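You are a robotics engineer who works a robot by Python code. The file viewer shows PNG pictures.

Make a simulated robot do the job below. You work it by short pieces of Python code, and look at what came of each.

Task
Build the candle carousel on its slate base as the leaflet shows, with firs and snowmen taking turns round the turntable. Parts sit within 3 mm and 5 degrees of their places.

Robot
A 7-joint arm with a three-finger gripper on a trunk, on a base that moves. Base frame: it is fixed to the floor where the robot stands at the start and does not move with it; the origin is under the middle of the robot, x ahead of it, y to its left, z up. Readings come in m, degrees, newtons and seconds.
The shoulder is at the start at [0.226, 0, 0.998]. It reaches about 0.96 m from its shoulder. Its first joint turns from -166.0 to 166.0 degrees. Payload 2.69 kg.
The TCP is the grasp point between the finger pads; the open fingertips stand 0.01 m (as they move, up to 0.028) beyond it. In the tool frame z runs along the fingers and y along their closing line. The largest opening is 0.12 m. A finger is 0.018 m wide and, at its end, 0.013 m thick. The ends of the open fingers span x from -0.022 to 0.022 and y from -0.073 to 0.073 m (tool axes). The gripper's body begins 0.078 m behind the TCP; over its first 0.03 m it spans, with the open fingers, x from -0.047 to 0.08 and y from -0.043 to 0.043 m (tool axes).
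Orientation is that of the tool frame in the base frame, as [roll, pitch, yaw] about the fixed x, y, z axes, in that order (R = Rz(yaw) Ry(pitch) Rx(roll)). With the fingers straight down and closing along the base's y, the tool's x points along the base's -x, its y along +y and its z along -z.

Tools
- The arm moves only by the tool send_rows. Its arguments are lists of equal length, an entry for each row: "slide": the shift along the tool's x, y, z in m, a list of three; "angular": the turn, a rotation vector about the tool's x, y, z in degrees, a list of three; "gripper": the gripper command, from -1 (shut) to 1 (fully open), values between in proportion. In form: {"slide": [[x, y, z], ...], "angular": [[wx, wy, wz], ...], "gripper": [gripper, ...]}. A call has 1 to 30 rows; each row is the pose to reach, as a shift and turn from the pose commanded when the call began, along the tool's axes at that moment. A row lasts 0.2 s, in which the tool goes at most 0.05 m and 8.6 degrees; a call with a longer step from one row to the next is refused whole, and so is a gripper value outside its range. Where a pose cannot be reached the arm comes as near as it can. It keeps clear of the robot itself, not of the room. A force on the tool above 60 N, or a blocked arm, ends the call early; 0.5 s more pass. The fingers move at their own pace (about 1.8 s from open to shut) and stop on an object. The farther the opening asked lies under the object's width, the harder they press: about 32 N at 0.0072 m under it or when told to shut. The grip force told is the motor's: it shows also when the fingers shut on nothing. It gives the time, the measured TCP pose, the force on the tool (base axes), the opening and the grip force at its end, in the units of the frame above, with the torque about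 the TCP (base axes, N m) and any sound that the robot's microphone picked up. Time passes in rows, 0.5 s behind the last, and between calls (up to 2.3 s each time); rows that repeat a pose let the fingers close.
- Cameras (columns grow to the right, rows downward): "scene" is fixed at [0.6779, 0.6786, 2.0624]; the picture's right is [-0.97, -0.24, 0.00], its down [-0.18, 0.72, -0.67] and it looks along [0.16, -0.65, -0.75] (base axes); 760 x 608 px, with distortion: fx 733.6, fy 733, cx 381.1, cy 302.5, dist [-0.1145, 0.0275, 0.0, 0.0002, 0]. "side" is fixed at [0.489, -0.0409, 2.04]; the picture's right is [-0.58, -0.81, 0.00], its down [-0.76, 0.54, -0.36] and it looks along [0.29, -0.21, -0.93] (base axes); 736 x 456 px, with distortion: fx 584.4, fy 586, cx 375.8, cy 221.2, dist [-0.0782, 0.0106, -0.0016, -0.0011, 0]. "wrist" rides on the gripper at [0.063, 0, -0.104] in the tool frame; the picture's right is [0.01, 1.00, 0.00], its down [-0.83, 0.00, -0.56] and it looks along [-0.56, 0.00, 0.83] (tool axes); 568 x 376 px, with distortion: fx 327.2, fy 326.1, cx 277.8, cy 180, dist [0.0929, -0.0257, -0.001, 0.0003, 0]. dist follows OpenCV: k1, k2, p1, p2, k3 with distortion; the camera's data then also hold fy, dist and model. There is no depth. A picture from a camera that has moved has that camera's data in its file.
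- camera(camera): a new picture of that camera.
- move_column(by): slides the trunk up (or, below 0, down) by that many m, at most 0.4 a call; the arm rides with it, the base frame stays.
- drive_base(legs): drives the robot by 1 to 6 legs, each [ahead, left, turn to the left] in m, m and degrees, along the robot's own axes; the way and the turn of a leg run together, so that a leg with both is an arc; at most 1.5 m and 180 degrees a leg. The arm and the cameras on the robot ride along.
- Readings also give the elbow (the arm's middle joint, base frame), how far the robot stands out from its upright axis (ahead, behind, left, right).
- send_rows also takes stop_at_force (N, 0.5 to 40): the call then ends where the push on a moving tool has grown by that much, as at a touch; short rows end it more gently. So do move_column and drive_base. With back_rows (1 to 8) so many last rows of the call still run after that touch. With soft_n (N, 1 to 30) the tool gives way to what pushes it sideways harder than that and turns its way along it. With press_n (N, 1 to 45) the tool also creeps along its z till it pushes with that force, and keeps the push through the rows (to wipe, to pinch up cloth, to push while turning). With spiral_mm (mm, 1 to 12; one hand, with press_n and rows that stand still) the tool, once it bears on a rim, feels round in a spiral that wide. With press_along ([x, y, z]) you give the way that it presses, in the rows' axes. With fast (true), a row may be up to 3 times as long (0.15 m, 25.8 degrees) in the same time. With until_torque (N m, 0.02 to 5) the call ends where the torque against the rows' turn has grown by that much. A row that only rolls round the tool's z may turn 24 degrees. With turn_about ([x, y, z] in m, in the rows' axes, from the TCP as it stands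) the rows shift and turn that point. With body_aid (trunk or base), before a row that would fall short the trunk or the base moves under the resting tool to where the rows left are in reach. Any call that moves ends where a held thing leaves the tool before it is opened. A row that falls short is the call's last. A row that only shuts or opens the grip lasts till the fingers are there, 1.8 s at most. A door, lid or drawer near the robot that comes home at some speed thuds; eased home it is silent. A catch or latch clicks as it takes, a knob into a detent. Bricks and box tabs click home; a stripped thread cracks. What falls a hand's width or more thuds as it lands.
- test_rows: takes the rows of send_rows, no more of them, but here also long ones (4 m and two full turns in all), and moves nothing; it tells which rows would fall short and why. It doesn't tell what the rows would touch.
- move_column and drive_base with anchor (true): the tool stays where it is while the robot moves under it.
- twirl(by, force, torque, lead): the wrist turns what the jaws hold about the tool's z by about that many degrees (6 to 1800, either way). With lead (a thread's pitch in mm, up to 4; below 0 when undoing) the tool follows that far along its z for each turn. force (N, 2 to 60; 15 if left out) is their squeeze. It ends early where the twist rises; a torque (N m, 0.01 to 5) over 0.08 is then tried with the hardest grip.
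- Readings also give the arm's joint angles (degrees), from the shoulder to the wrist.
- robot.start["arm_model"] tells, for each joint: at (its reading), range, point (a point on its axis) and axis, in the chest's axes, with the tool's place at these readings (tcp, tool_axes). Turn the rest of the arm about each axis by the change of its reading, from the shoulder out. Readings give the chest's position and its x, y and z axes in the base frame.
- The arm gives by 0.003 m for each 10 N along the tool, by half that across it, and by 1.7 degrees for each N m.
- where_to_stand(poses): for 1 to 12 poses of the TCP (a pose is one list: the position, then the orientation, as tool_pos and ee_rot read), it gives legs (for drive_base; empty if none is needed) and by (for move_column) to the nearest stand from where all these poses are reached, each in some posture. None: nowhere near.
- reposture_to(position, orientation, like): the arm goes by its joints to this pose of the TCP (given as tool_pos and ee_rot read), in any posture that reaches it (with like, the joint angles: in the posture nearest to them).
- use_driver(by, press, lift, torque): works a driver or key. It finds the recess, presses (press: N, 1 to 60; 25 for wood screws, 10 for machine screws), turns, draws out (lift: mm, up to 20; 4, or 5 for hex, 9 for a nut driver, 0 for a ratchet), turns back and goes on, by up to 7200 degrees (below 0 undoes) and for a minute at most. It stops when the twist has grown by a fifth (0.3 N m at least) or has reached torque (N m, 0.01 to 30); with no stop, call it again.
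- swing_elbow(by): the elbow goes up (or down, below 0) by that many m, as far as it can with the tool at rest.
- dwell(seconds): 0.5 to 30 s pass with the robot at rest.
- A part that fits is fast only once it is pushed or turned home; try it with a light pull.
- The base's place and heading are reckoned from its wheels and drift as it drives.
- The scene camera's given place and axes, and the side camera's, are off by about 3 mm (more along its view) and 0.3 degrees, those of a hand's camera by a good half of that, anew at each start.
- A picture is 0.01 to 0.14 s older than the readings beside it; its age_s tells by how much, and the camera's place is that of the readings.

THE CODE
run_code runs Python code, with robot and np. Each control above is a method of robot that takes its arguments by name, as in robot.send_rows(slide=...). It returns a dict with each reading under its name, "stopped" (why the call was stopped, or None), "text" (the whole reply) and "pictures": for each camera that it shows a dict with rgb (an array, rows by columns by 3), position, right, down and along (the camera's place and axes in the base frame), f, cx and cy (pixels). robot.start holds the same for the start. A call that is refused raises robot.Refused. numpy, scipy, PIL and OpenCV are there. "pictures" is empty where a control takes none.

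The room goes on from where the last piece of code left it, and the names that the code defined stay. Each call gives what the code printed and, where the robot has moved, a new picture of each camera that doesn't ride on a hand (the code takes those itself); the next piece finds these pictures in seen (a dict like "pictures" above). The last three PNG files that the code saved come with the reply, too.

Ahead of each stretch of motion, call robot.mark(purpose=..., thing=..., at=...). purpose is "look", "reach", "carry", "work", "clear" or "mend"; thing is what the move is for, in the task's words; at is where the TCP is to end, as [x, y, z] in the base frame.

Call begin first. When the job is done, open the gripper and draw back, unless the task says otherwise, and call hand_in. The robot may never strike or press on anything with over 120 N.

Request:
begin()

```text
The code runs in /workdir/runs/start0.
clock: 0.0
tool_pos: [0.2731, -0.3194, 1.1174]
ee_rot: [180.0, -0.1, 179.9]
contact_force: [0.5, -1.0, 0.2]
moment: [0.0, 0.01, 0.02]
finger_gap: 0.1201
grip_force: 0.1
joint angles: [12.3, 121.2, 51.1, 108.1, 45.3, 110.5, 39.9]
elbow: [0.5087, -0.0894, 1.205]
trunk travel left (down, up): [-0.575, 0.038]
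robot x, y, heading: [0.002, 0.0024, -0.1]
stands out: [0.585, 0.306, 0.306, 0.401]
chest position: [0.1261, 0.0004, 0.9969]
chest axes: [[1.0, 0.0, 0.0], [0.0, 1.0, 0.0], [0.0, 0.0, 1.0]]
at 0 s; pictures: scene, side
```

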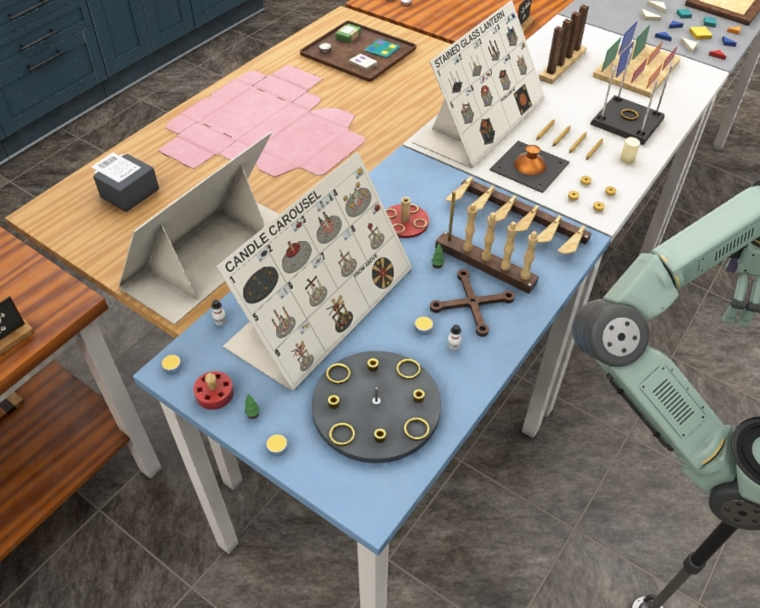

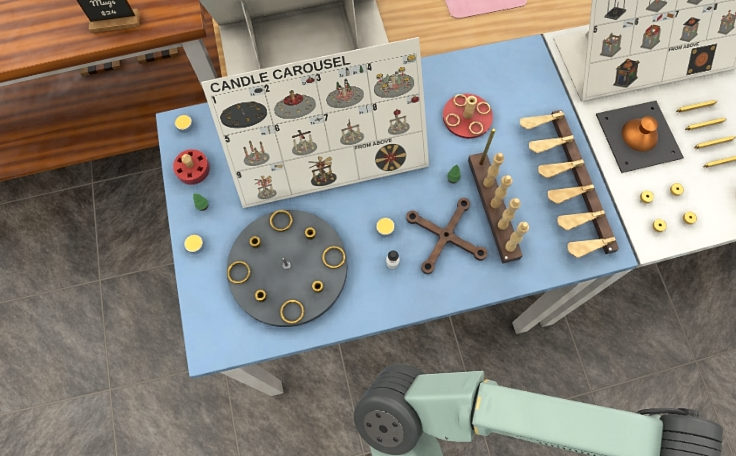

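```python
from PIL import Image
import cv2
print(robot.start.keys())
for k,v in robot.start.items():
    if k not in('pictures',): print(k, v)
for c,p in robot.start['pictures'].items():
    print(c,{k:v for k,v in p.items() if k!='rgb'})
def crop(p,x0,y0,x1,y1,s,name):
    im=Image.fromarray(p['rgb'] if isinstance(p,dict) else p).crop((x0,y0,x1,y1)).resize((int((x1-x0)*s),int((y1-y0)*s)),Image.BICUBIC); im.save(name)
P0=robot.start['pictures']
crop(P0['side'],195,30,440,215,5,'a.png')
crop(P0['scene'],210,145,420,395,5,'b.png')
w=robot.camera(camera='wrist')
print(w['text'])
Image.fromarray(w['pictures']['wrist']['rgb']).save('c.png')
```

```text
dict_keys(['stopped', 'text', 'clock', 'tool_pos', 'ee_rot', 'contact_force', 'moment', 'finger_gap', 'grip_force', 'joint angles', 'elbow', 'trunk travel left (down, up)', 'robot x, y, heading', 'stands out', 'chest position', 'chest axes', 'pictures', 'arm_model'])
stopped None
text clock: 0.0
tool_pos: [0.2731, -0.3194, 1.1174]
ee_rot: [180.0, -0.1, 179.9]
contact_force: [0.5, -1.0, 0.2]
moment: [0.0, 0.01, 0.02]
finger_gap: 0.1201
grip_force: 0.1
joint angles: [12.3, 121.2, 51.1, 108.1, 45.3, 110.5, 39.9]
elbow: [0.5087, -0.0894, 1.205]
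trunk travel left (down, up): [-0.575, 0.038]
robot x, y, heading: [0.002, 0.0024, -0.1]
stands out: [0.585, 0.306, 0.306, 0.401]
chest position: [0.1261, 0.0004, 0.9969]
chest axes: [[1.0, 0.0, 0.0], [0.0, 1.0, 0.0], [0.0, 0.0, 1.0]]
clock 0.0
tool_pos [0.2731, -0.3194, 1.1174]
ee_rot [180.0, -0.1, 179.9]
contact_force [0.5, -1.0, 0.2]
moment [0.0, 0.01, 0.02]
finger_gap 0.1201
grip_force 0.1
joint angles [12.3, 121.2, 51.1, 108.1, 45.3, 110.5, 39.9]
elbow [0.5087, -0.0894, 1.205]
trunk travel left (down, up) [-0.575, 0.038]
robot x, y, heading [0.002, 0.0024, -0.1]
stands out [0.585, 0.306, 0.306, 0.401]
chest position [0.1261, 0.0004, 0.9969]
chest axes [[1.0, 0.0, 0.0], [0.0, 1.0, 0.0], [0.0, 0.0, 1.0]]
arm_model {'at': [12.3, 121.18, 51.05, 108.06, 45.27, 110.53, 39.91], 'range': [[-164.0, 164.0], [-66.0, 124.0], [-147.0, 147.0], [2.0, 147.0], [-164.0, 164.0], [-115.0, 115.0], [-172.0, 172.0]], 'point': [[0.1, 0.0, 0.1], [0.1, 0.0, 0.0], [0.1903, -0.0197, 0.0559], [0.3839, -0.09, 0.2054], [0.3238, -0.1728, 0.269], [0.1478, -0.3197, 0.3549], [0.1478, -0.3196, 0.2849]], 'axis': [[0.0, 0.0, -1.0], [-0.2131, -0.977, 0.0], [0.8359, -0.1823, 0.5178], [0.2595, -0.7, -0.6654], [-0.719, -0.6, 0.3508], [0.6407, -0.7678, -0.0002], [-0.0002, 0.0001, -1.0]], 'slides': [False, False, False, False, False, False, False], 'tcp': [0.1477, -0.3196, 0.1195], 'tool_axes': [[-1.0, 0.0012, 0.0002], [0.0012, 1.0, 0.0001], [-0.0002, 0.0001, -1.0]]}
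scene {'position': array([0.6779, 0.6786, 2.0624]), 'right': array([-0.9704, -0.2414,  0.    ]), 'down': array([-0.1801,  0.724 , -0.6659]), 'along': array([ 0.1608, -0.6462, -0.7461]), 'f': 733.6, 'cx': 381.1, 'cy': 302.5, 'fy': 733.0, 'dist': array([-0.1145,  0.0275,  0.    ,  0.0002,  0.    ]), 'model': 'radial', 'age_s': 0.093}
wrist {'position': array([ 0.2102, -0.3198,  1.2224]), 'right': array([-0.0038,  1.    , -0.    ]), 'down': array([0.8315, 0.0032, 0.5556]), 'along': array([ 0.5556,  0.0021, -0.8315]), 'f': 327.2, 'cx': 277.8, 'cy': 180.0, 'fy': 326.1, 'dist': array([ 0.0929, -0.0257, -0.001 ,  0.0003,  0.    ]), 'model': 'radial', 'age_s': 0.09}
side {'position': array([ 0.489 , -0.0409,  2.04  ]), 'right': array([-0.5797, -0.8148,  0.    ]), 'down': array([-0.7604,  0.541 , -0.3594]), 'along': array([ 0.2928, -0.2083, -0.9332]), 'f': 584.4, 'cx': 375.8, 'cy': 221.2, 'fy': 586.0, 'dist': array([-0.0782,  0.0106, -0.0016, -0.0011,  0.    ]), 'model': 'radial', 'age_s': 0.094}
taken
at 0 s; pictures: a.png, b.png, c.png
```

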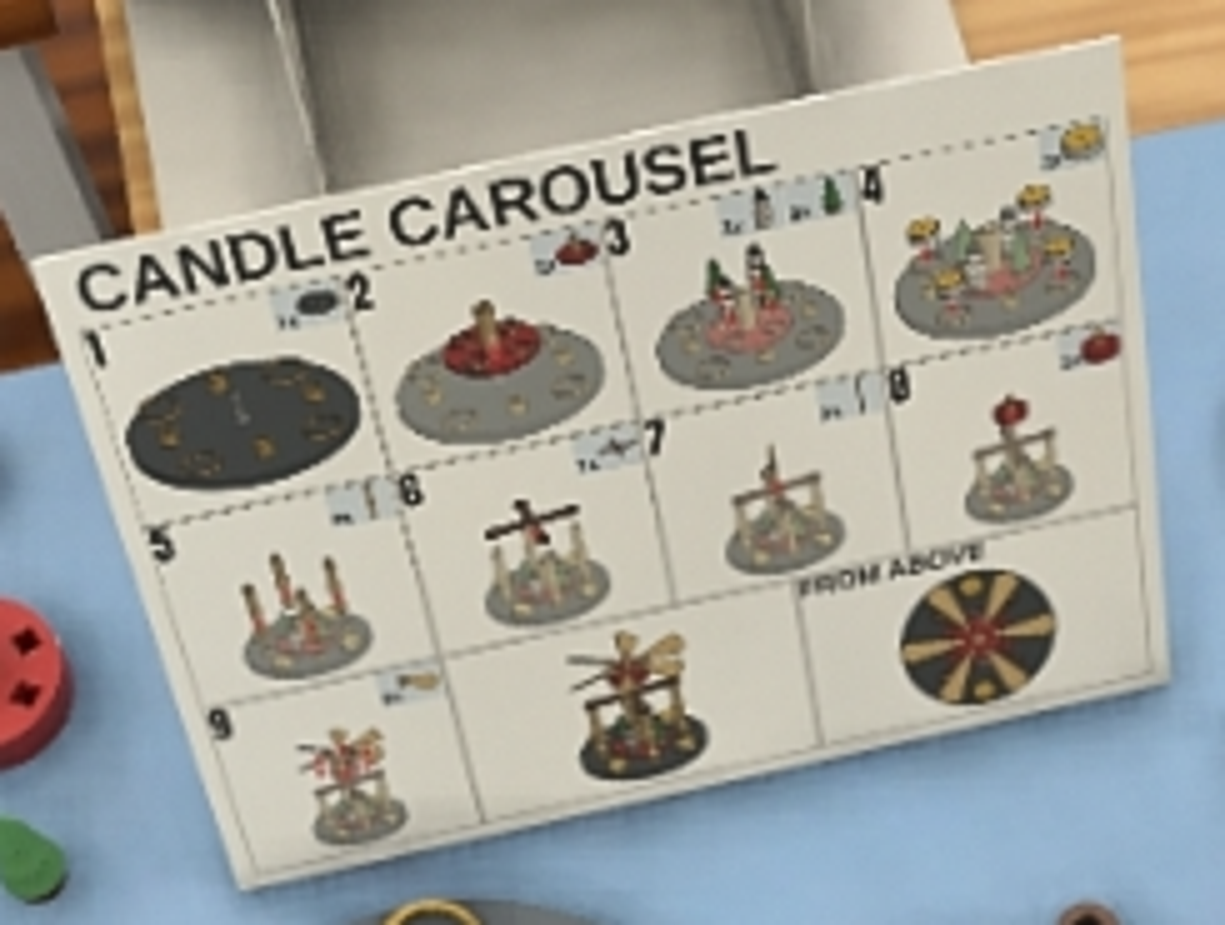

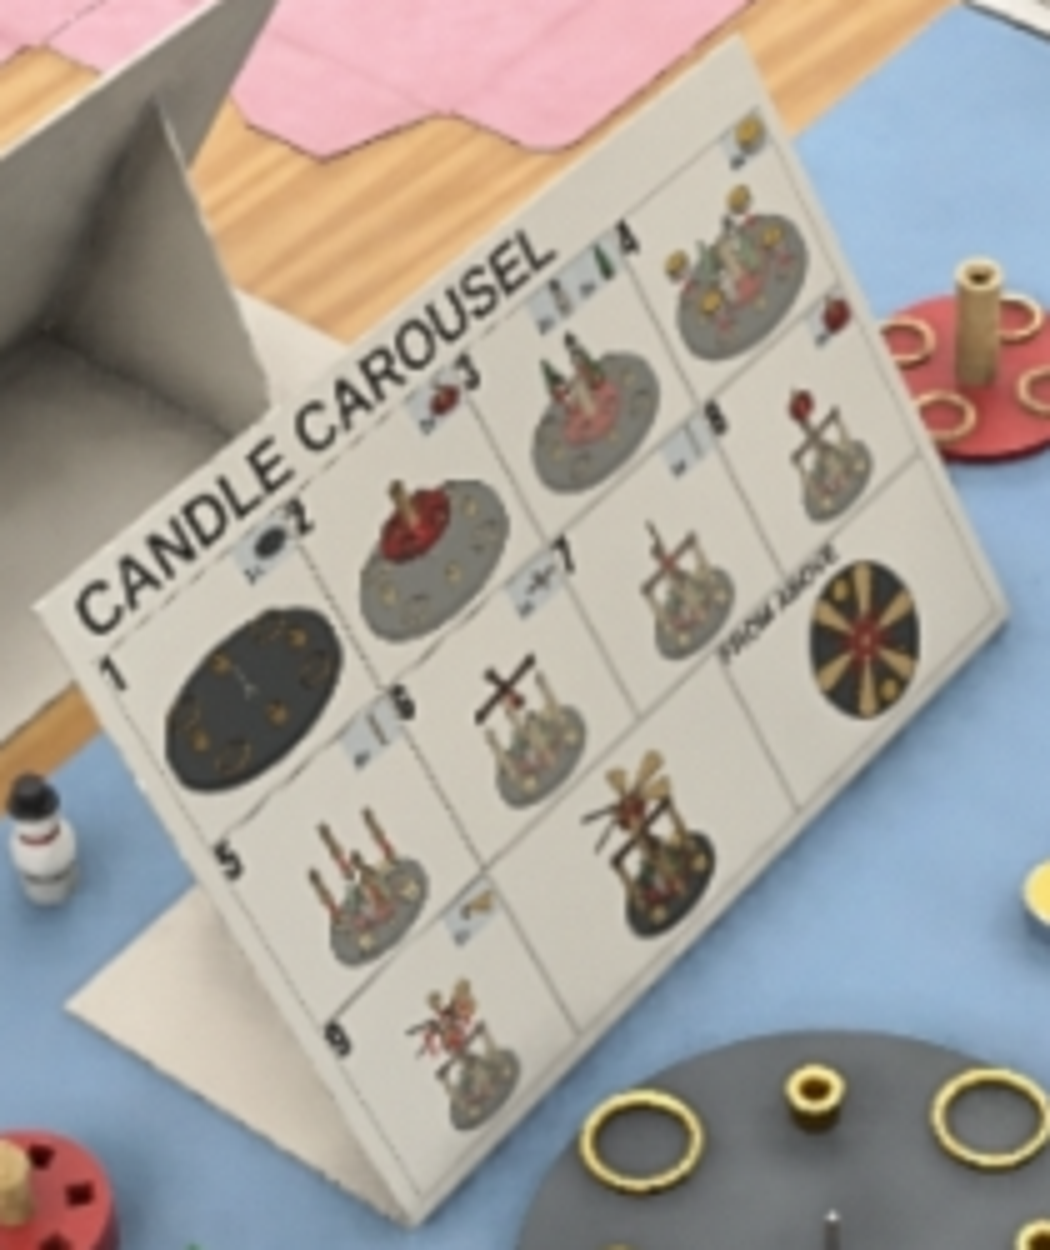

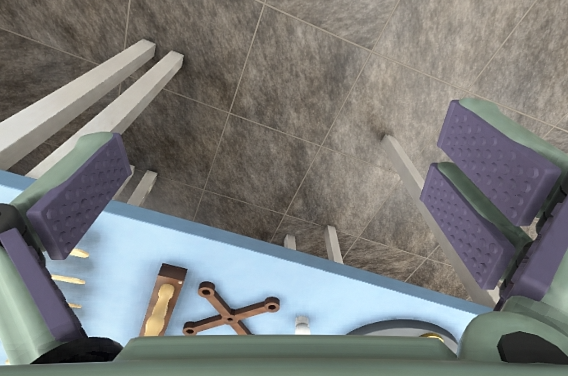

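```python
crop(P0['side'],150,90,410,340,4.5,'a.png')
crop(P0['side'],370,70,640,290,4.5,'b.png')
crop(P0['scene'],375,160,615,370,5,'c.png')
```

```text
at 0 s; pictures: a.png, b.png, c.png
```

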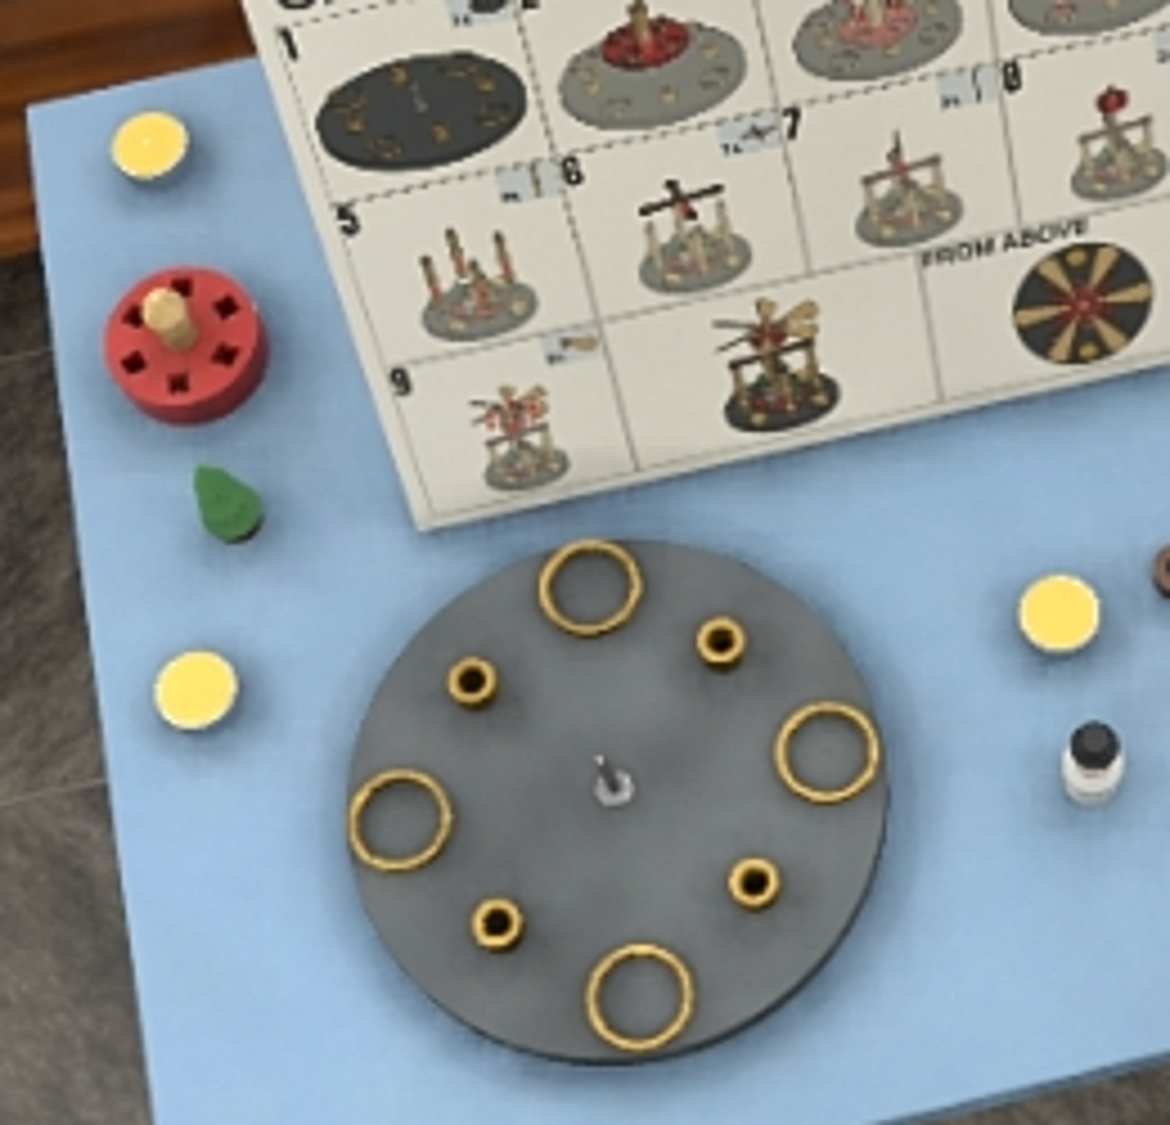

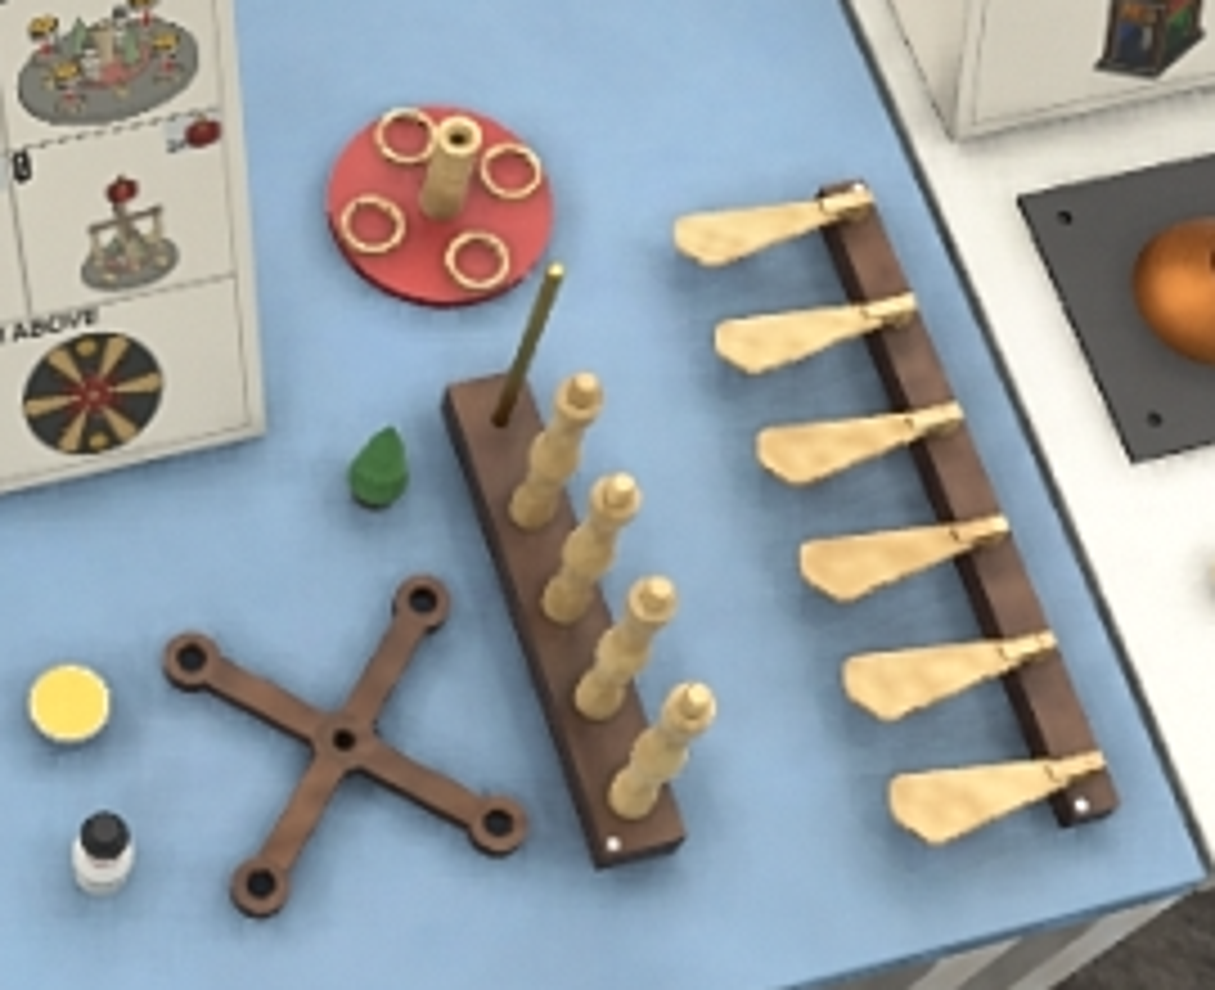

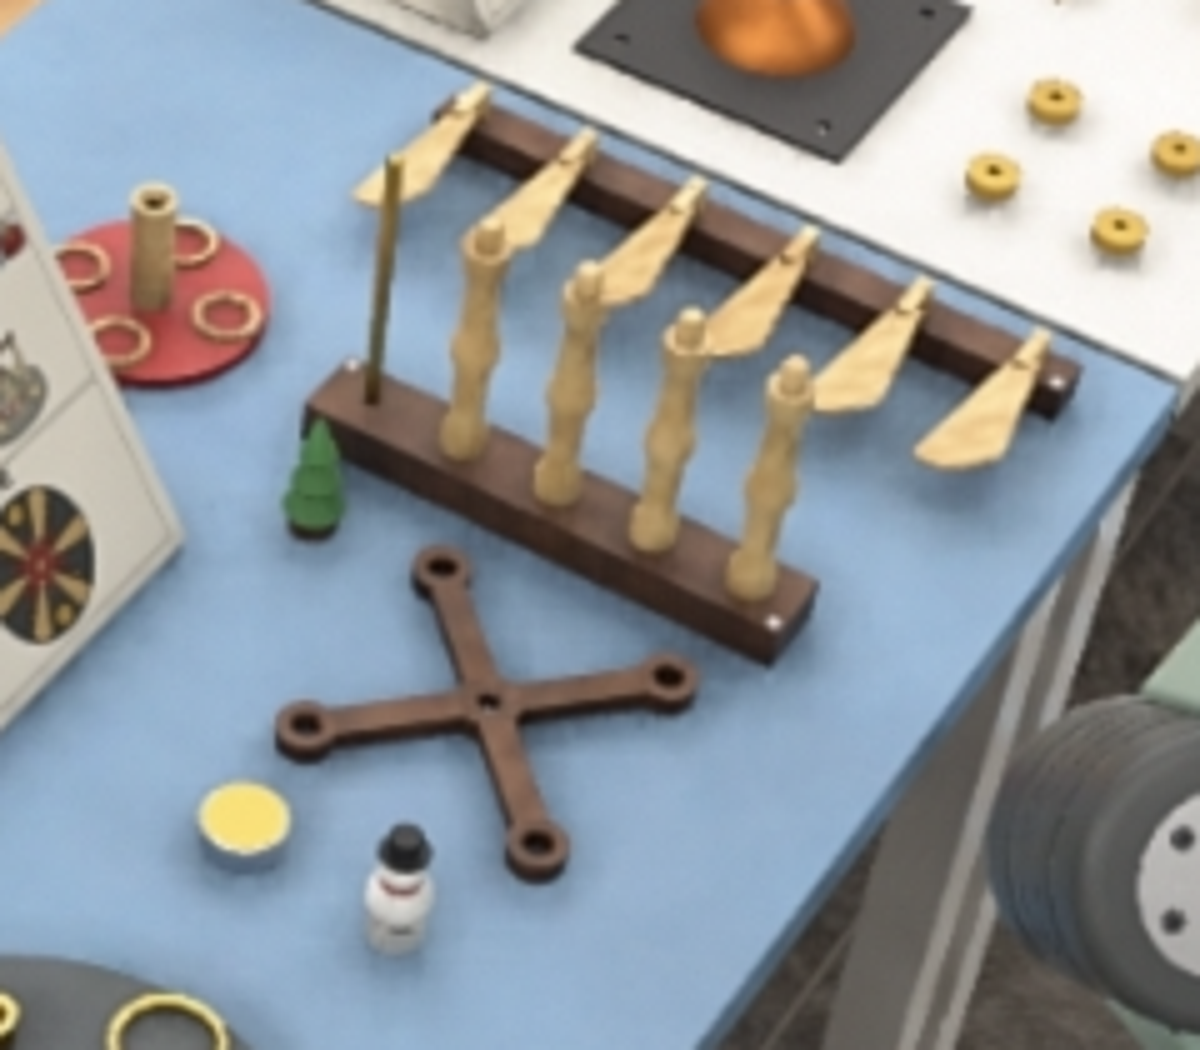

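```python
crop(P0['scene'],140,280,310,470,6,'a.png')
crop(P0['scene'],300,330,460,480,7,'b.png')
```

```text
at 0 s; pictures: a.png, b.png
```

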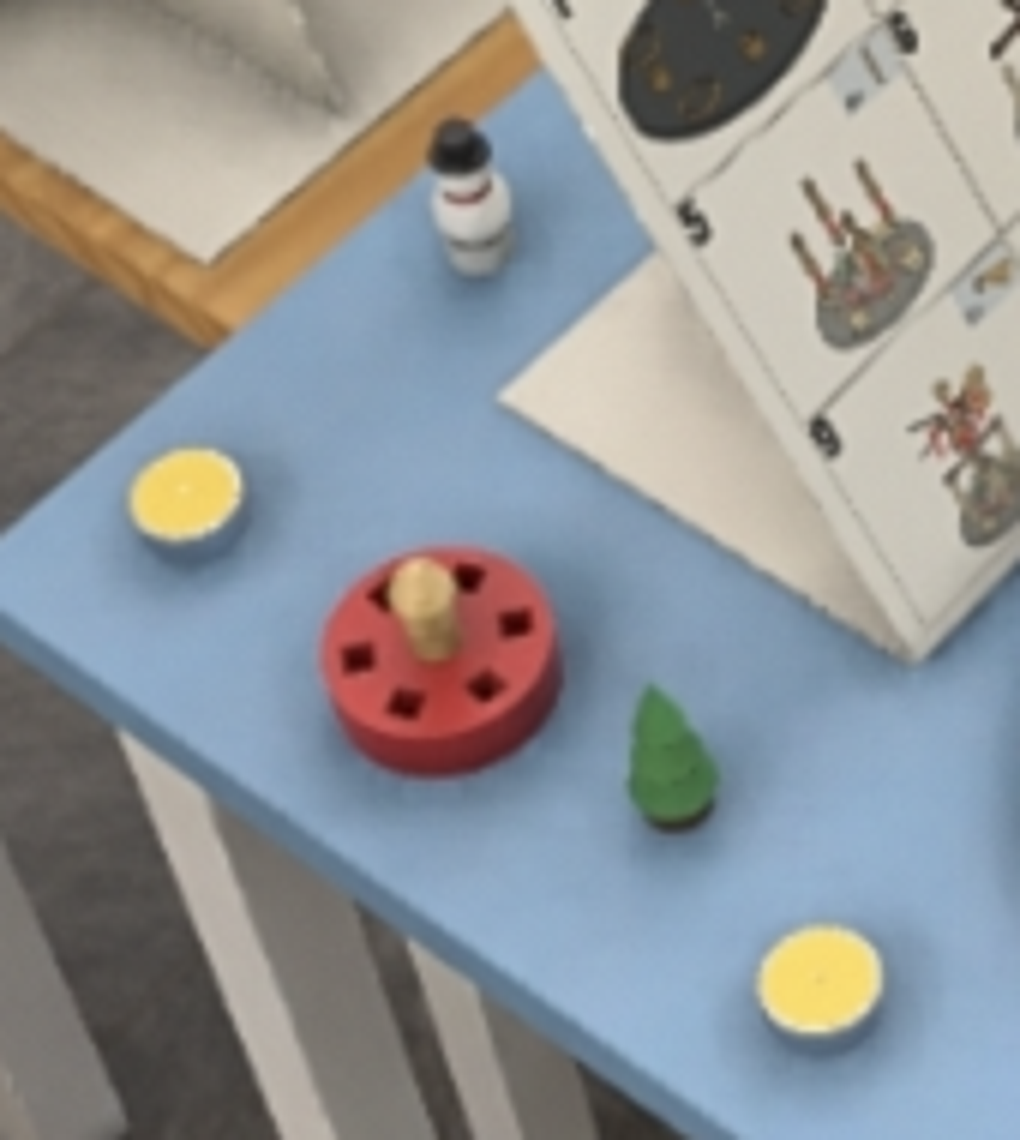

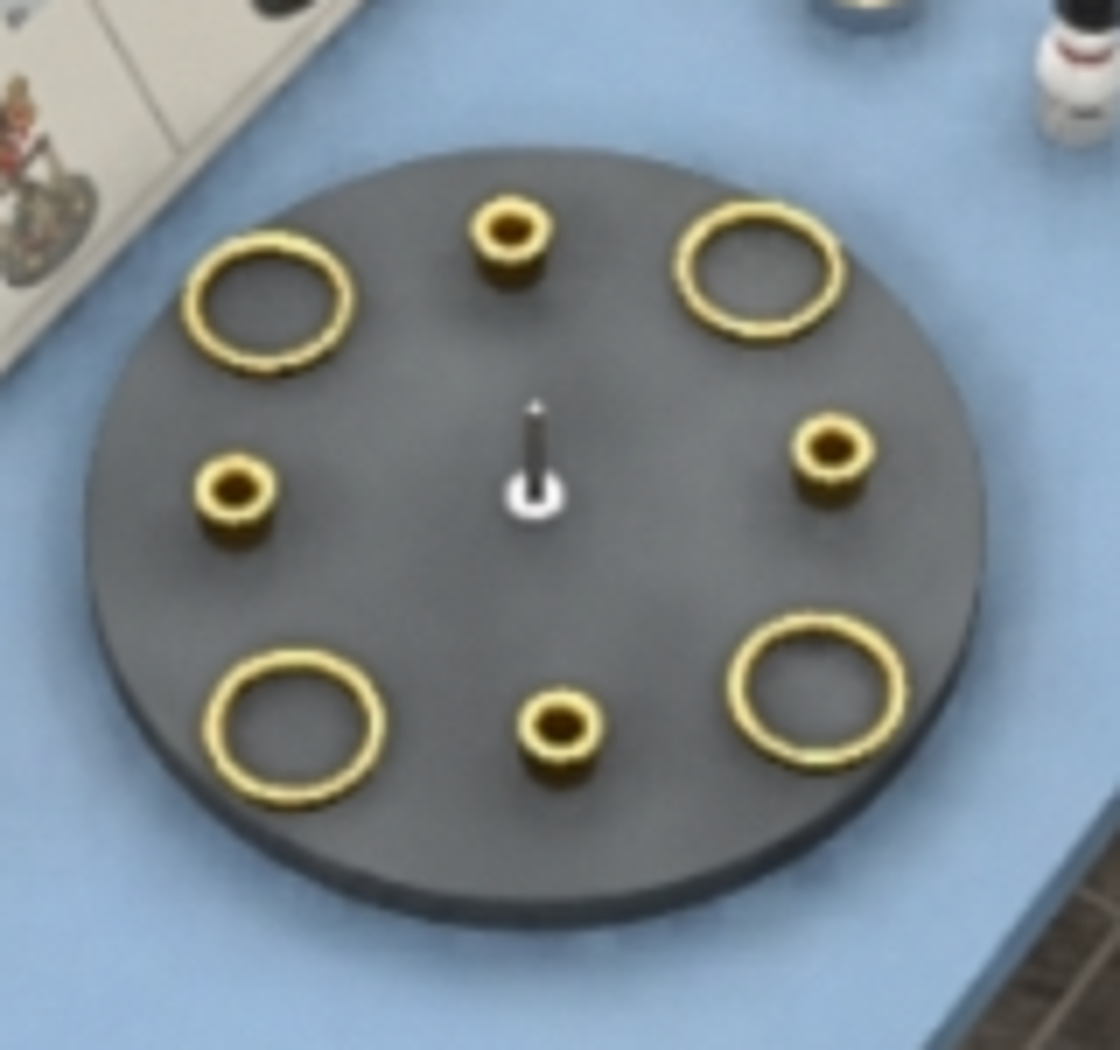

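```python
def K(p): return np.array([[p['f'],0,p['cx']],[0,p['fy'],p['cy']],[0,0,1.]])
def Rc(p):
    M=np.array([p['right'],p['down'],p['along']],float); U,_,Vt=np.linalg.svd(M); return U@Vt
def ray(p,uv):
    n=cv2.undistortPointsIter(np.array([[uv]],float),K(p),np.array(p['dist'],float),None,None,(3,50,1e-10))[0,0]
    d=Rc(p).T@np.array([n[0],n[1],1.]); return np.array(p['position'],float),d/np.linalg.norm(d)
def proj(p,X):
    X=np.atleast_2d(np.array(X,float)); c=(X-p['position'])@Rc(p).T
    return cv2.projectPoints(c,np.zeros(3),np.zeros(3),K(p),np.array(p['dist'],float))[0][:,0]
def onz(p,uv,z):
    o,d=ray(p,uv); return o+d*(z-o[2])/d[2]
def tri(*obs):
    A=np.zeros((3,3));b=np.zeros(3);rs=[]
    for p,uv in obs:
        o,d=ray(p,uv);M=np.eye(3)-np.outer(d,d);A+=M;b+=M@o;rs.append((o,M))
    X=np.linalg.solve(A,b); return X,[round(float(np.linalg.norm(M@(X-o)))*1000,1) for o,M in rs]
def un(x,y,x0,y0,s): return (x0+(x+.5)/s-.5,y0+(y+.5)/s-.5)
np.set_printoptions(precision=4,suppress=True,linewidth=160)
def avg(cam,n=8):
    ps=[robot.camera(camera=cam)['pictures'][cam] for i in range(n)]
    p=dict(ps[-1]); p['rgb']=np.mean([q['rgb'].astype(float) for q in ps],0).round().astype(np.uint8); return p
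S=avg('scene'); D=avg('side')
sa=lambda x,y:un(x,y,150,90,4.5); sb=lambda x,y:un(x,y,370,70,4.5)
ca=lambda x,y:un(x,y,140,280,6); cb=lambda x,y:un(x,y,300,330,7); cc=lambda x,y:un(x,y,375,160,5)
pairs={
'pin top':(sa(600,760),cb(535,405)),'pin foot':(sa(614,787),cb(534,495)),
'ringA':(sa(590,587),cb(268,300)),'ringB':(sa(827,752),cb(760,269)),'ringC':(sa(640,997),cb(817,689)),'ringD':(sa(400,820),cb(294,725)),
'sockAB':(sa(720,640),cb(511,229)),'sockBC':(sa(754,882),cb(832,447)),'sockCD':(sa(497,923),cb(560,725)),'sockDA':(sa(472,681),cb(236,488)),
'cand1':(sa(150,145),ca(186,494)),'cand2':(sa(196,689),ca(820,979)),'cand3':(sa(1059,612),cc(244,818)),
'hubknob':(sa(163,305),ca(422,580)),'fir1 top':(sa(203,466),ca(652,686)),'fir2 top':(sb(393,427),cc(320,420)),
'snow1 top':(sa(1096,738),cc(405,838)),'tt top':(sb(457,135),cc(153,200)),
'ttr1':(sb(510,171),cc(226,315)),'ttr2':(sb(477,260),cc(117,340)),'ttr3':(sb(407,136),cc(186,243)),
'rod top':(sb(556,269),cc(394,160)),'rod foot':(sb(499,423),cc(372,402)),
'p1':(sb(583,385),cc(490,229)),'p2':(sb(620,486),cc(589,270)),'p3':(sb(657,589),cc(691,317)),'p4':(sb(695,696),cc(796,364)),
'cr c':(sb(343,738),cc(489,699)),'cr1':(sb(422,599),cc(441,566)),'cr2':(sb(498,822),cc(668,676)),'cr3':(sb(260,884),cc(537,844)),'cr4':(sb(190,657),cc(305,723)),
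'rackdot':(sb(613,844),cc(773,622)),'vdot':(sb(1080,804),cc(1057,382)),
'tablecorner':((189.5,376),(378,549)),'tablecorner2':((156,113.5),(134,376)),
'leafBL':(un(243,888,195,30,5),un(415,1224,210,145,5)),'leafBR':(un(1168,682,195,30,5),un(1008,620,210,145,5)),
'leafTL':(un(31,259,195,30,5),un(34,605,210,145,5)),'leafTR':(un(1118,36,195,30,5),un(738,36,210,145,5)),
}
T={}
for k,(a,b) in pairs.items():
    X,e=tri((D,a),(S,b));T[k]=X;print(k,X,e)
crop(D,195,30,440,215,5,'a.png')
```

```text
pin top [ 0.8795 -0.092   0.9304] [0.0, 0.0]
pin foot [ 0.8802 -0.0924  0.8869] [0.1, 0.1]
ringA [ 0.9682 -0.1353  0.8912] [0.3, 0.3]
ringB [ 0.8366 -0.181   0.8895] [0.3, 0.3]
ringC [ 0.7913 -0.0496  0.8875] [0.1, 0.1]
ringD [ 0.9231 -0.004   0.8893] [0.3, 0.3]
sockAB [ 0.9066 -0.1695  0.9008] [0.3, 0.3]
sockBC [ 0.8026 -0.1193  0.899 ] [0.1, 0.1]
sockCD [ 0.8533 -0.0154  0.899 ] [0.2, 0.2]
sockDA [ 0.9565 -0.0655  0.9009] [0.3, 0.3]
cand1 [ 1.3048 -0.0801  0.8866] [0.8, 0.8]
cand2 [1.0357 0.0423 0.8833] [0.5, 0.5]
cand3 [ 0.8325 -0.3093  0.8815] [0.7, 0.7]
hubknob [ 1.1951 -0.0419  0.926 ] [0.5, 0.5]
fir1 top [ 1.1059 -0.0171  0.9335] [0.6, 0.6]
fir2 top [ 0.8403 -0.5015  0.9332] [0.8, 0.8]
snow1 top [ 0.7613 -0.2776  0.9258] [0.6, 0.6]
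tt top [ 0.9443 -0.6233  0.9398] [1.2, 1.2]
ttr1 [ 0.9302 -0.6715  0.8458] [20.6, 20.6]
ttr2 [ 0.9542 -0.6653  0.7971] [16.6, 16.6]
ttr3 [ 0.9316 -0.5821  0.9643] [16.6, 16.6]
rod top [ 0.8261 -0.5653  1.0349] [1.6, 1.6]
rod foot [ 0.8251 -0.5624  0.8919] [0.9, 0.9]
p1 [ 0.7793 -0.5447  1.0223] [1.5, 1.5]
p2 [ 0.733  -0.526   1.0241] [0.8, 0.8]
p3 [ 0.6871 -0.5083  1.023 ] [1.1, 1.1]
p4 [ 0.6408 -0.4899  1.0232] [1.3, 1.3]
cr c [ 0.7436 -0.4043  0.8783] [1.1, 1.1]
cr1 [ 0.7774 -0.4787  0.8784] [1.1, 1.1]
cr2 [ 0.6692 -0.4385  0.8764] [1.0, 1.0]
cr3 [ 0.7104 -0.3303  0.8752] [0.8, 0.8]
cr4 [ 0.8181 -0.3698  0.8797] [0.7, 0.7]
rackdot [ 0.6281 -0.4713  0.8877] [1.0, 1.0]
vdot [ 0.5137 -0.6652  0.8838] [1.8, 1.8]
tablecorner [0.8052 0.1875 0.863 ] [0.4, 0.4]
tablecorner2 [ 1.3724 -0.0391  0.8707] [0.2, 0.2]
leafBL [ 1.0478 -0.086   0.8737] [0.0, 0.0]
leafBR [ 0.8949 -0.4737  0.868 ] [1.2, 1.2]
leafTL [ 1.1846 -0.1394  1.1352] [0.2, 0.2]
leafTR [ 1.0305 -0.526   1.1335] [1.8, 1.8]
at 0 s; pictures: a.png
```

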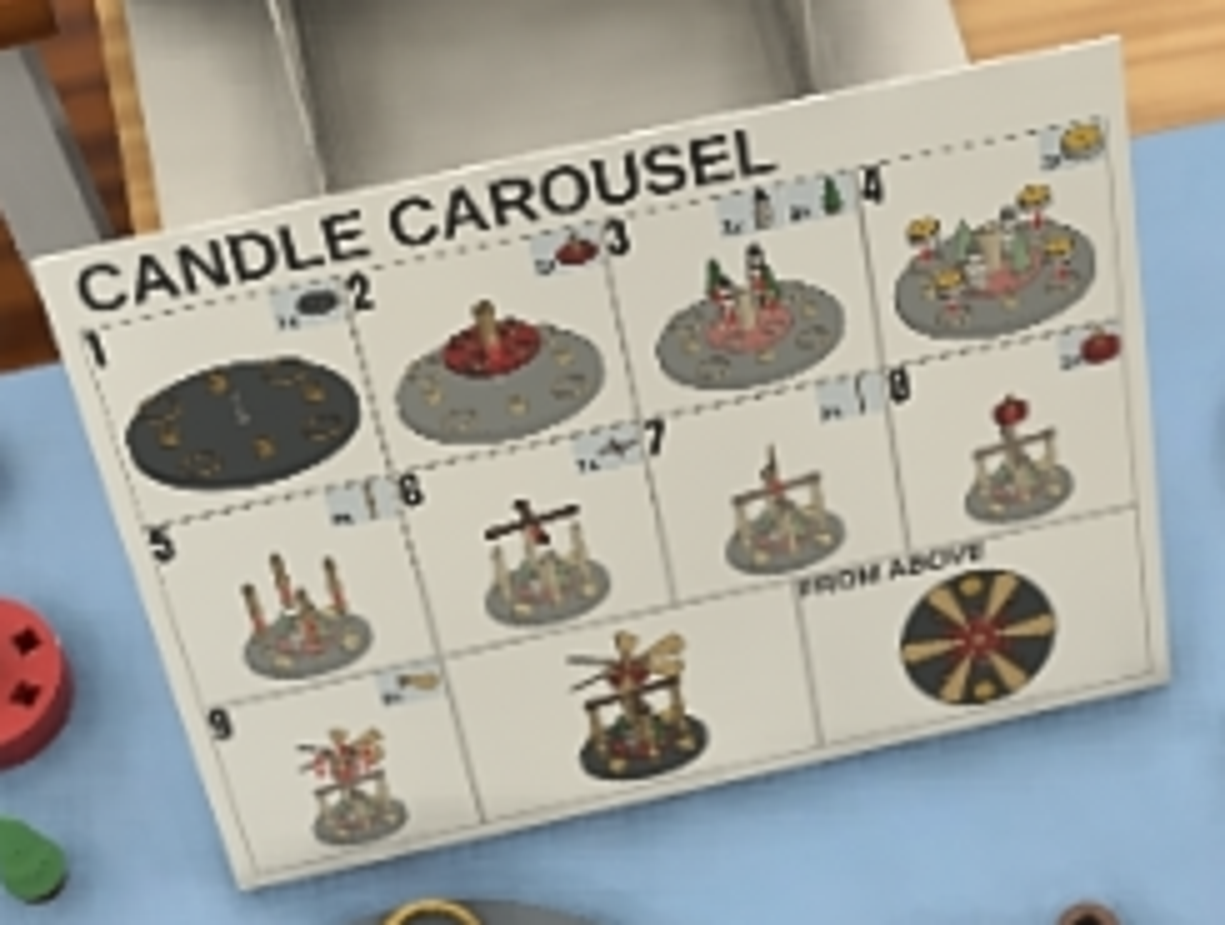

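```python
TH=np.radians(-21.7); U=np.array([np.cos(TH),np.sin(TH),0]); V=np.array([-np.sin(TH),np.cos(TH),0]); Z=np.array([0,0,1.])
def uv(X): X=np.array(X); return np.array([X@U,X@V,X[2]])
def xyz(u,v,z): return u*U+v*V+z*Z
for k in T: print(k,uv(T[k]))
def plan(p,z,u0,u1,v0,v1,res,grid=0.1):
    us=np.arange(u1,u0,-res); vs=np.arange(v1,v0,-res)
    uu,vv=np.meshgrid(us,vs,indexing='ij'); X=uu[...,None]*U+vv[...,None]*V+z*Z
    q=proj(p,X.reshape(-1,3)).reshape(len(us),len(vs),2).astype(np.float32)
    im=cv2.remap(p['rgb'],q[...,0],q[...,1],cv2.INTER_CUBIC)
    if grid:
        for u in np.arange(np.ceil(u0/grid)*grid,u1,grid):
            r=int((u1-u)/res); cv2.line(im,(0,r),(12,r),(255,0,0),1); cv2.putText(im,'%.2f'%u,(14,r+4),0,0.4,(255,0,0),1)
        for v in np.arange(np.ceil(v0/grid)*grid,v1,grid):
            c=int((v1-v)/res); cv2.line(im,(c,0),(c,12),(255,0,0),1); cv2.putText(im,'%.2f'%v,(c-14,24),0,0.4,(255,0,0),1)
    return im
Image.fromarray(plan(S,0.866,0.3,1.7,-0.7,1.2,0.0015)).save('a.png')
Image.fromarray(plan(D,0.866,0.3,1.7,-0.7,1.2,0.0015)).save('b.png')
Image.fromarray(plan(S,0.0,-0.3,2.2,-1.2,1.6,0.0025,0.2)).save('c.png')
```

```text
pin top [0.8512 0.2397 0.9304]
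pin foot [0.852  0.2396 0.8869]
ringA [0.9496 0.2322 0.8912]
ringB [0.8442 0.1412 0.8895]
ringC [0.7535 0.2465 0.8875]
ringD [0.8591 0.3376 0.8893]
sockAB [0.905  0.1777 0.9008]
sockBC [0.7899 0.1859 0.899 ]
sockCD [0.7985 0.3012 0.899 ]
sockDA [0.913  0.2928 0.9009]
cand1 [1.2419 0.408  0.8866]
cand2 [0.9467 0.4223 0.8833]
cand3 [0.8878 0.0204 0.8815]
hubknob [1.1259 0.403  0.926 ]
fir1 top [1.0338 0.393  0.9335]
fir2 top [ 0.9662 -0.1553  0.9332]
snow1 top [0.81   0.0236 0.9258]
tt top [ 1.1079 -0.23    0.9398]
ttr1 [ 1.1126 -0.28    0.8458]
ttr2 [ 1.1326 -0.2653  0.7971]
ttr3 [ 1.0808 -0.1964  0.9643]
rod top [ 0.9766 -0.2197  1.0349]
rod foot [ 0.9746 -0.2175  0.8919]
p1 [ 0.9254 -0.2179  1.0223]
p2 [ 0.8756 -0.2177  1.0241]
p3 [ 0.8264 -0.2182  1.023 ]
p4 [ 0.7766 -0.2182  1.0232]
cr c [ 0.8404 -0.1007  0.8783]
cr1 [ 0.8993 -0.1574  0.8784]
cr2 [ 0.7839 -0.16    0.8764]
cr3 [ 0.7822 -0.0442  0.8752]
cr4 [ 0.8969 -0.0411  0.8797]
rackdot [ 0.7579 -0.2056  0.8877]
vdot [ 0.7232 -0.4281  0.8838]
tablecorner [0.6788 0.4719 0.863 ]
tablecorner2 [1.2896 0.4711 0.8707]
leafBL [1.0053 0.3075 0.8737]
leafBR [ 1.0067 -0.1093  0.868 ]
leafTL [1.1522 0.3085 1.1352]
leafTR [ 1.152  -0.1077  1.1335]
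at 0 s; pictures: a.png, b.png, c.png
```

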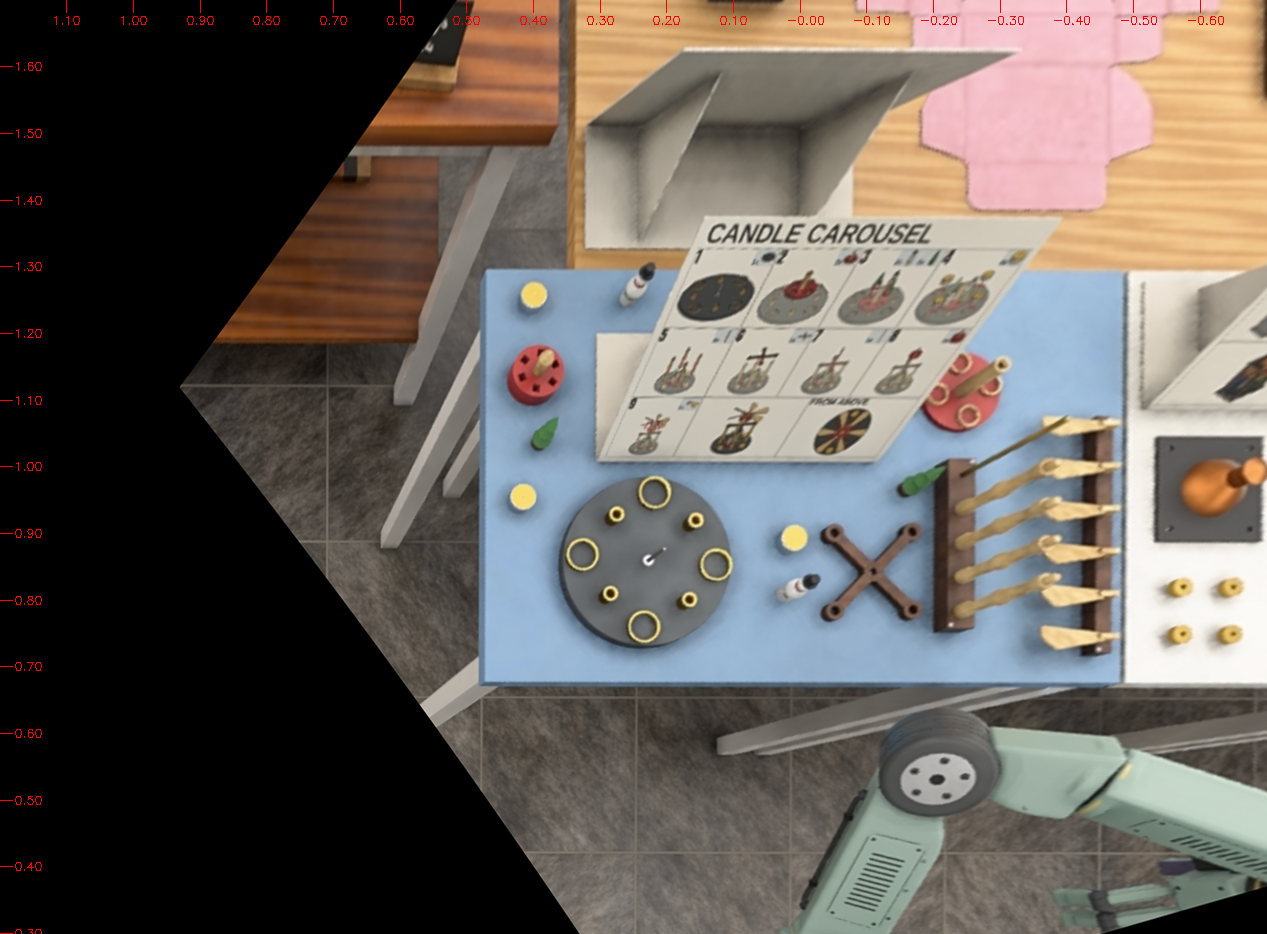

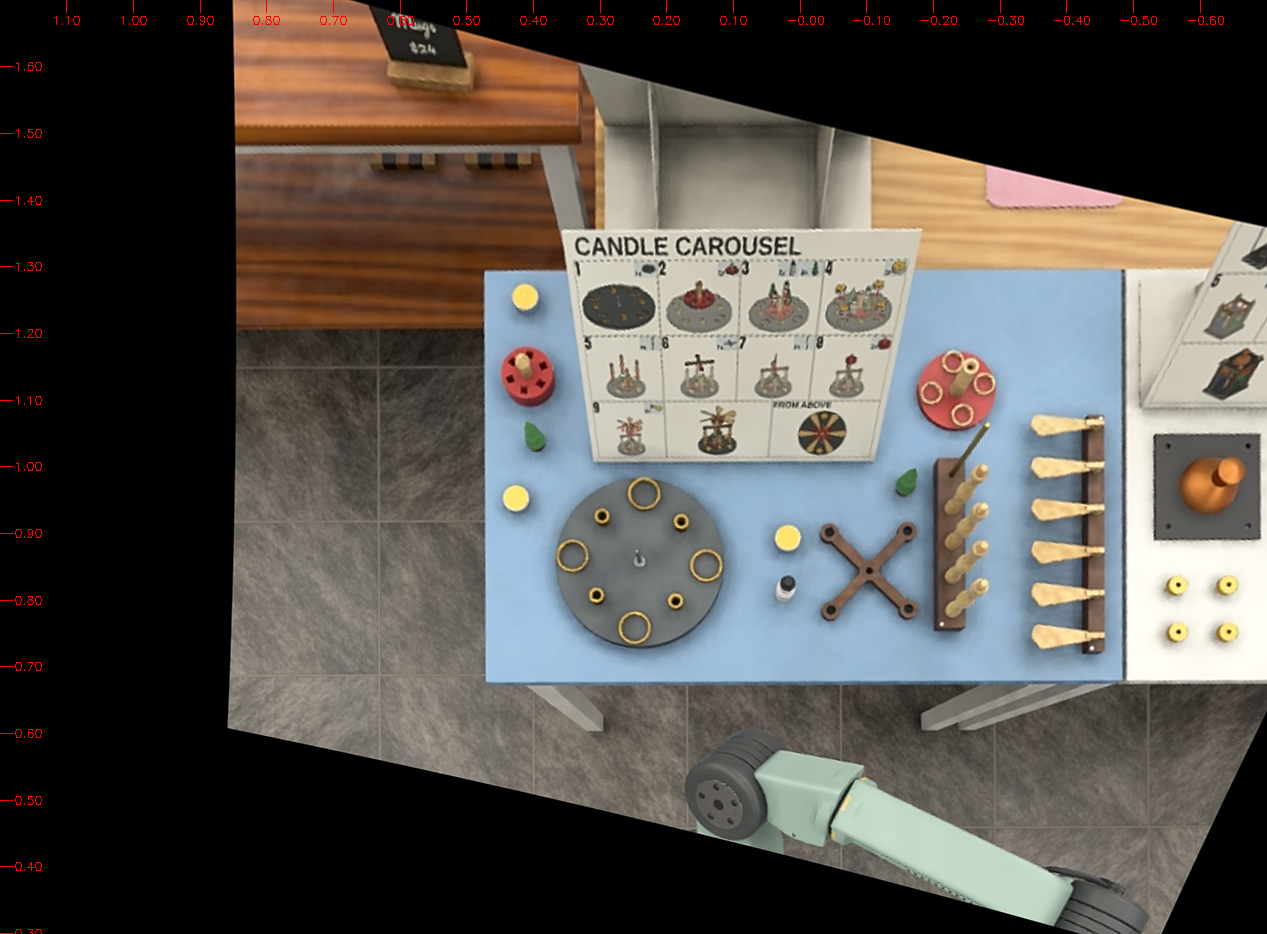

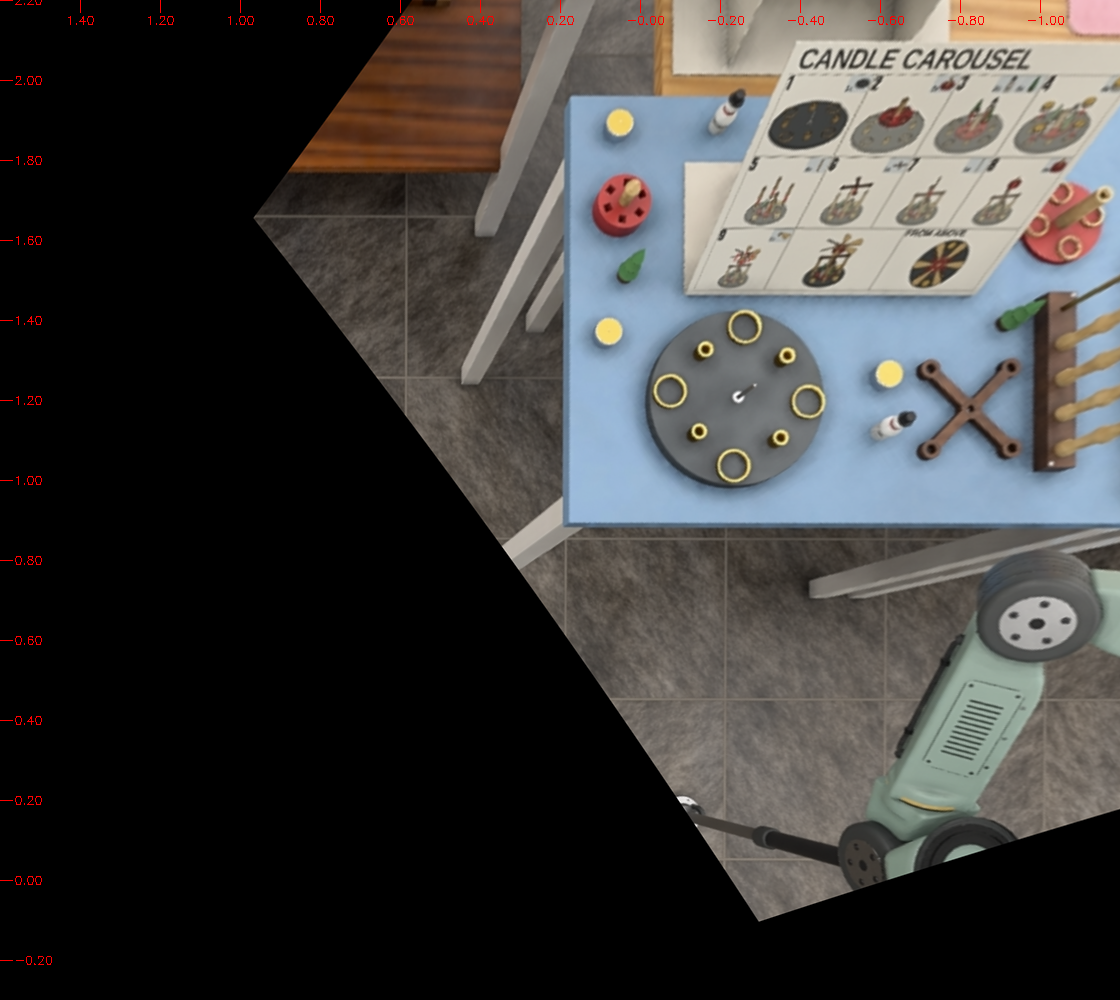

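```python
crop(S,540,380,760,608,4,'a.png')
print(robot.camera(camera='scene')['text'])
help(robot.mark) if hasattr(robot,'mark') else None
print([m for m in dir(robot) if not m.startswith('_')])
print('snow2 foot',uv(onz(S,ca(476,258),0.866)), 'top', uv(onz(S,ca(457,130),0.866+0.062)))
print('snow1 foot',uv(onz(S,cc(397,935),0.866)))
```

```text
taken
Help on function call in module __main__:

call(**given)

['Refused', 'start']
snow2 foot [1.2507 0.2636 0.866 ] top [1.2519 0.2571 0.928 ]
snow1 foot [0.8069 0.0252 0.866 ]
at 0 s; pictures: a.png
```

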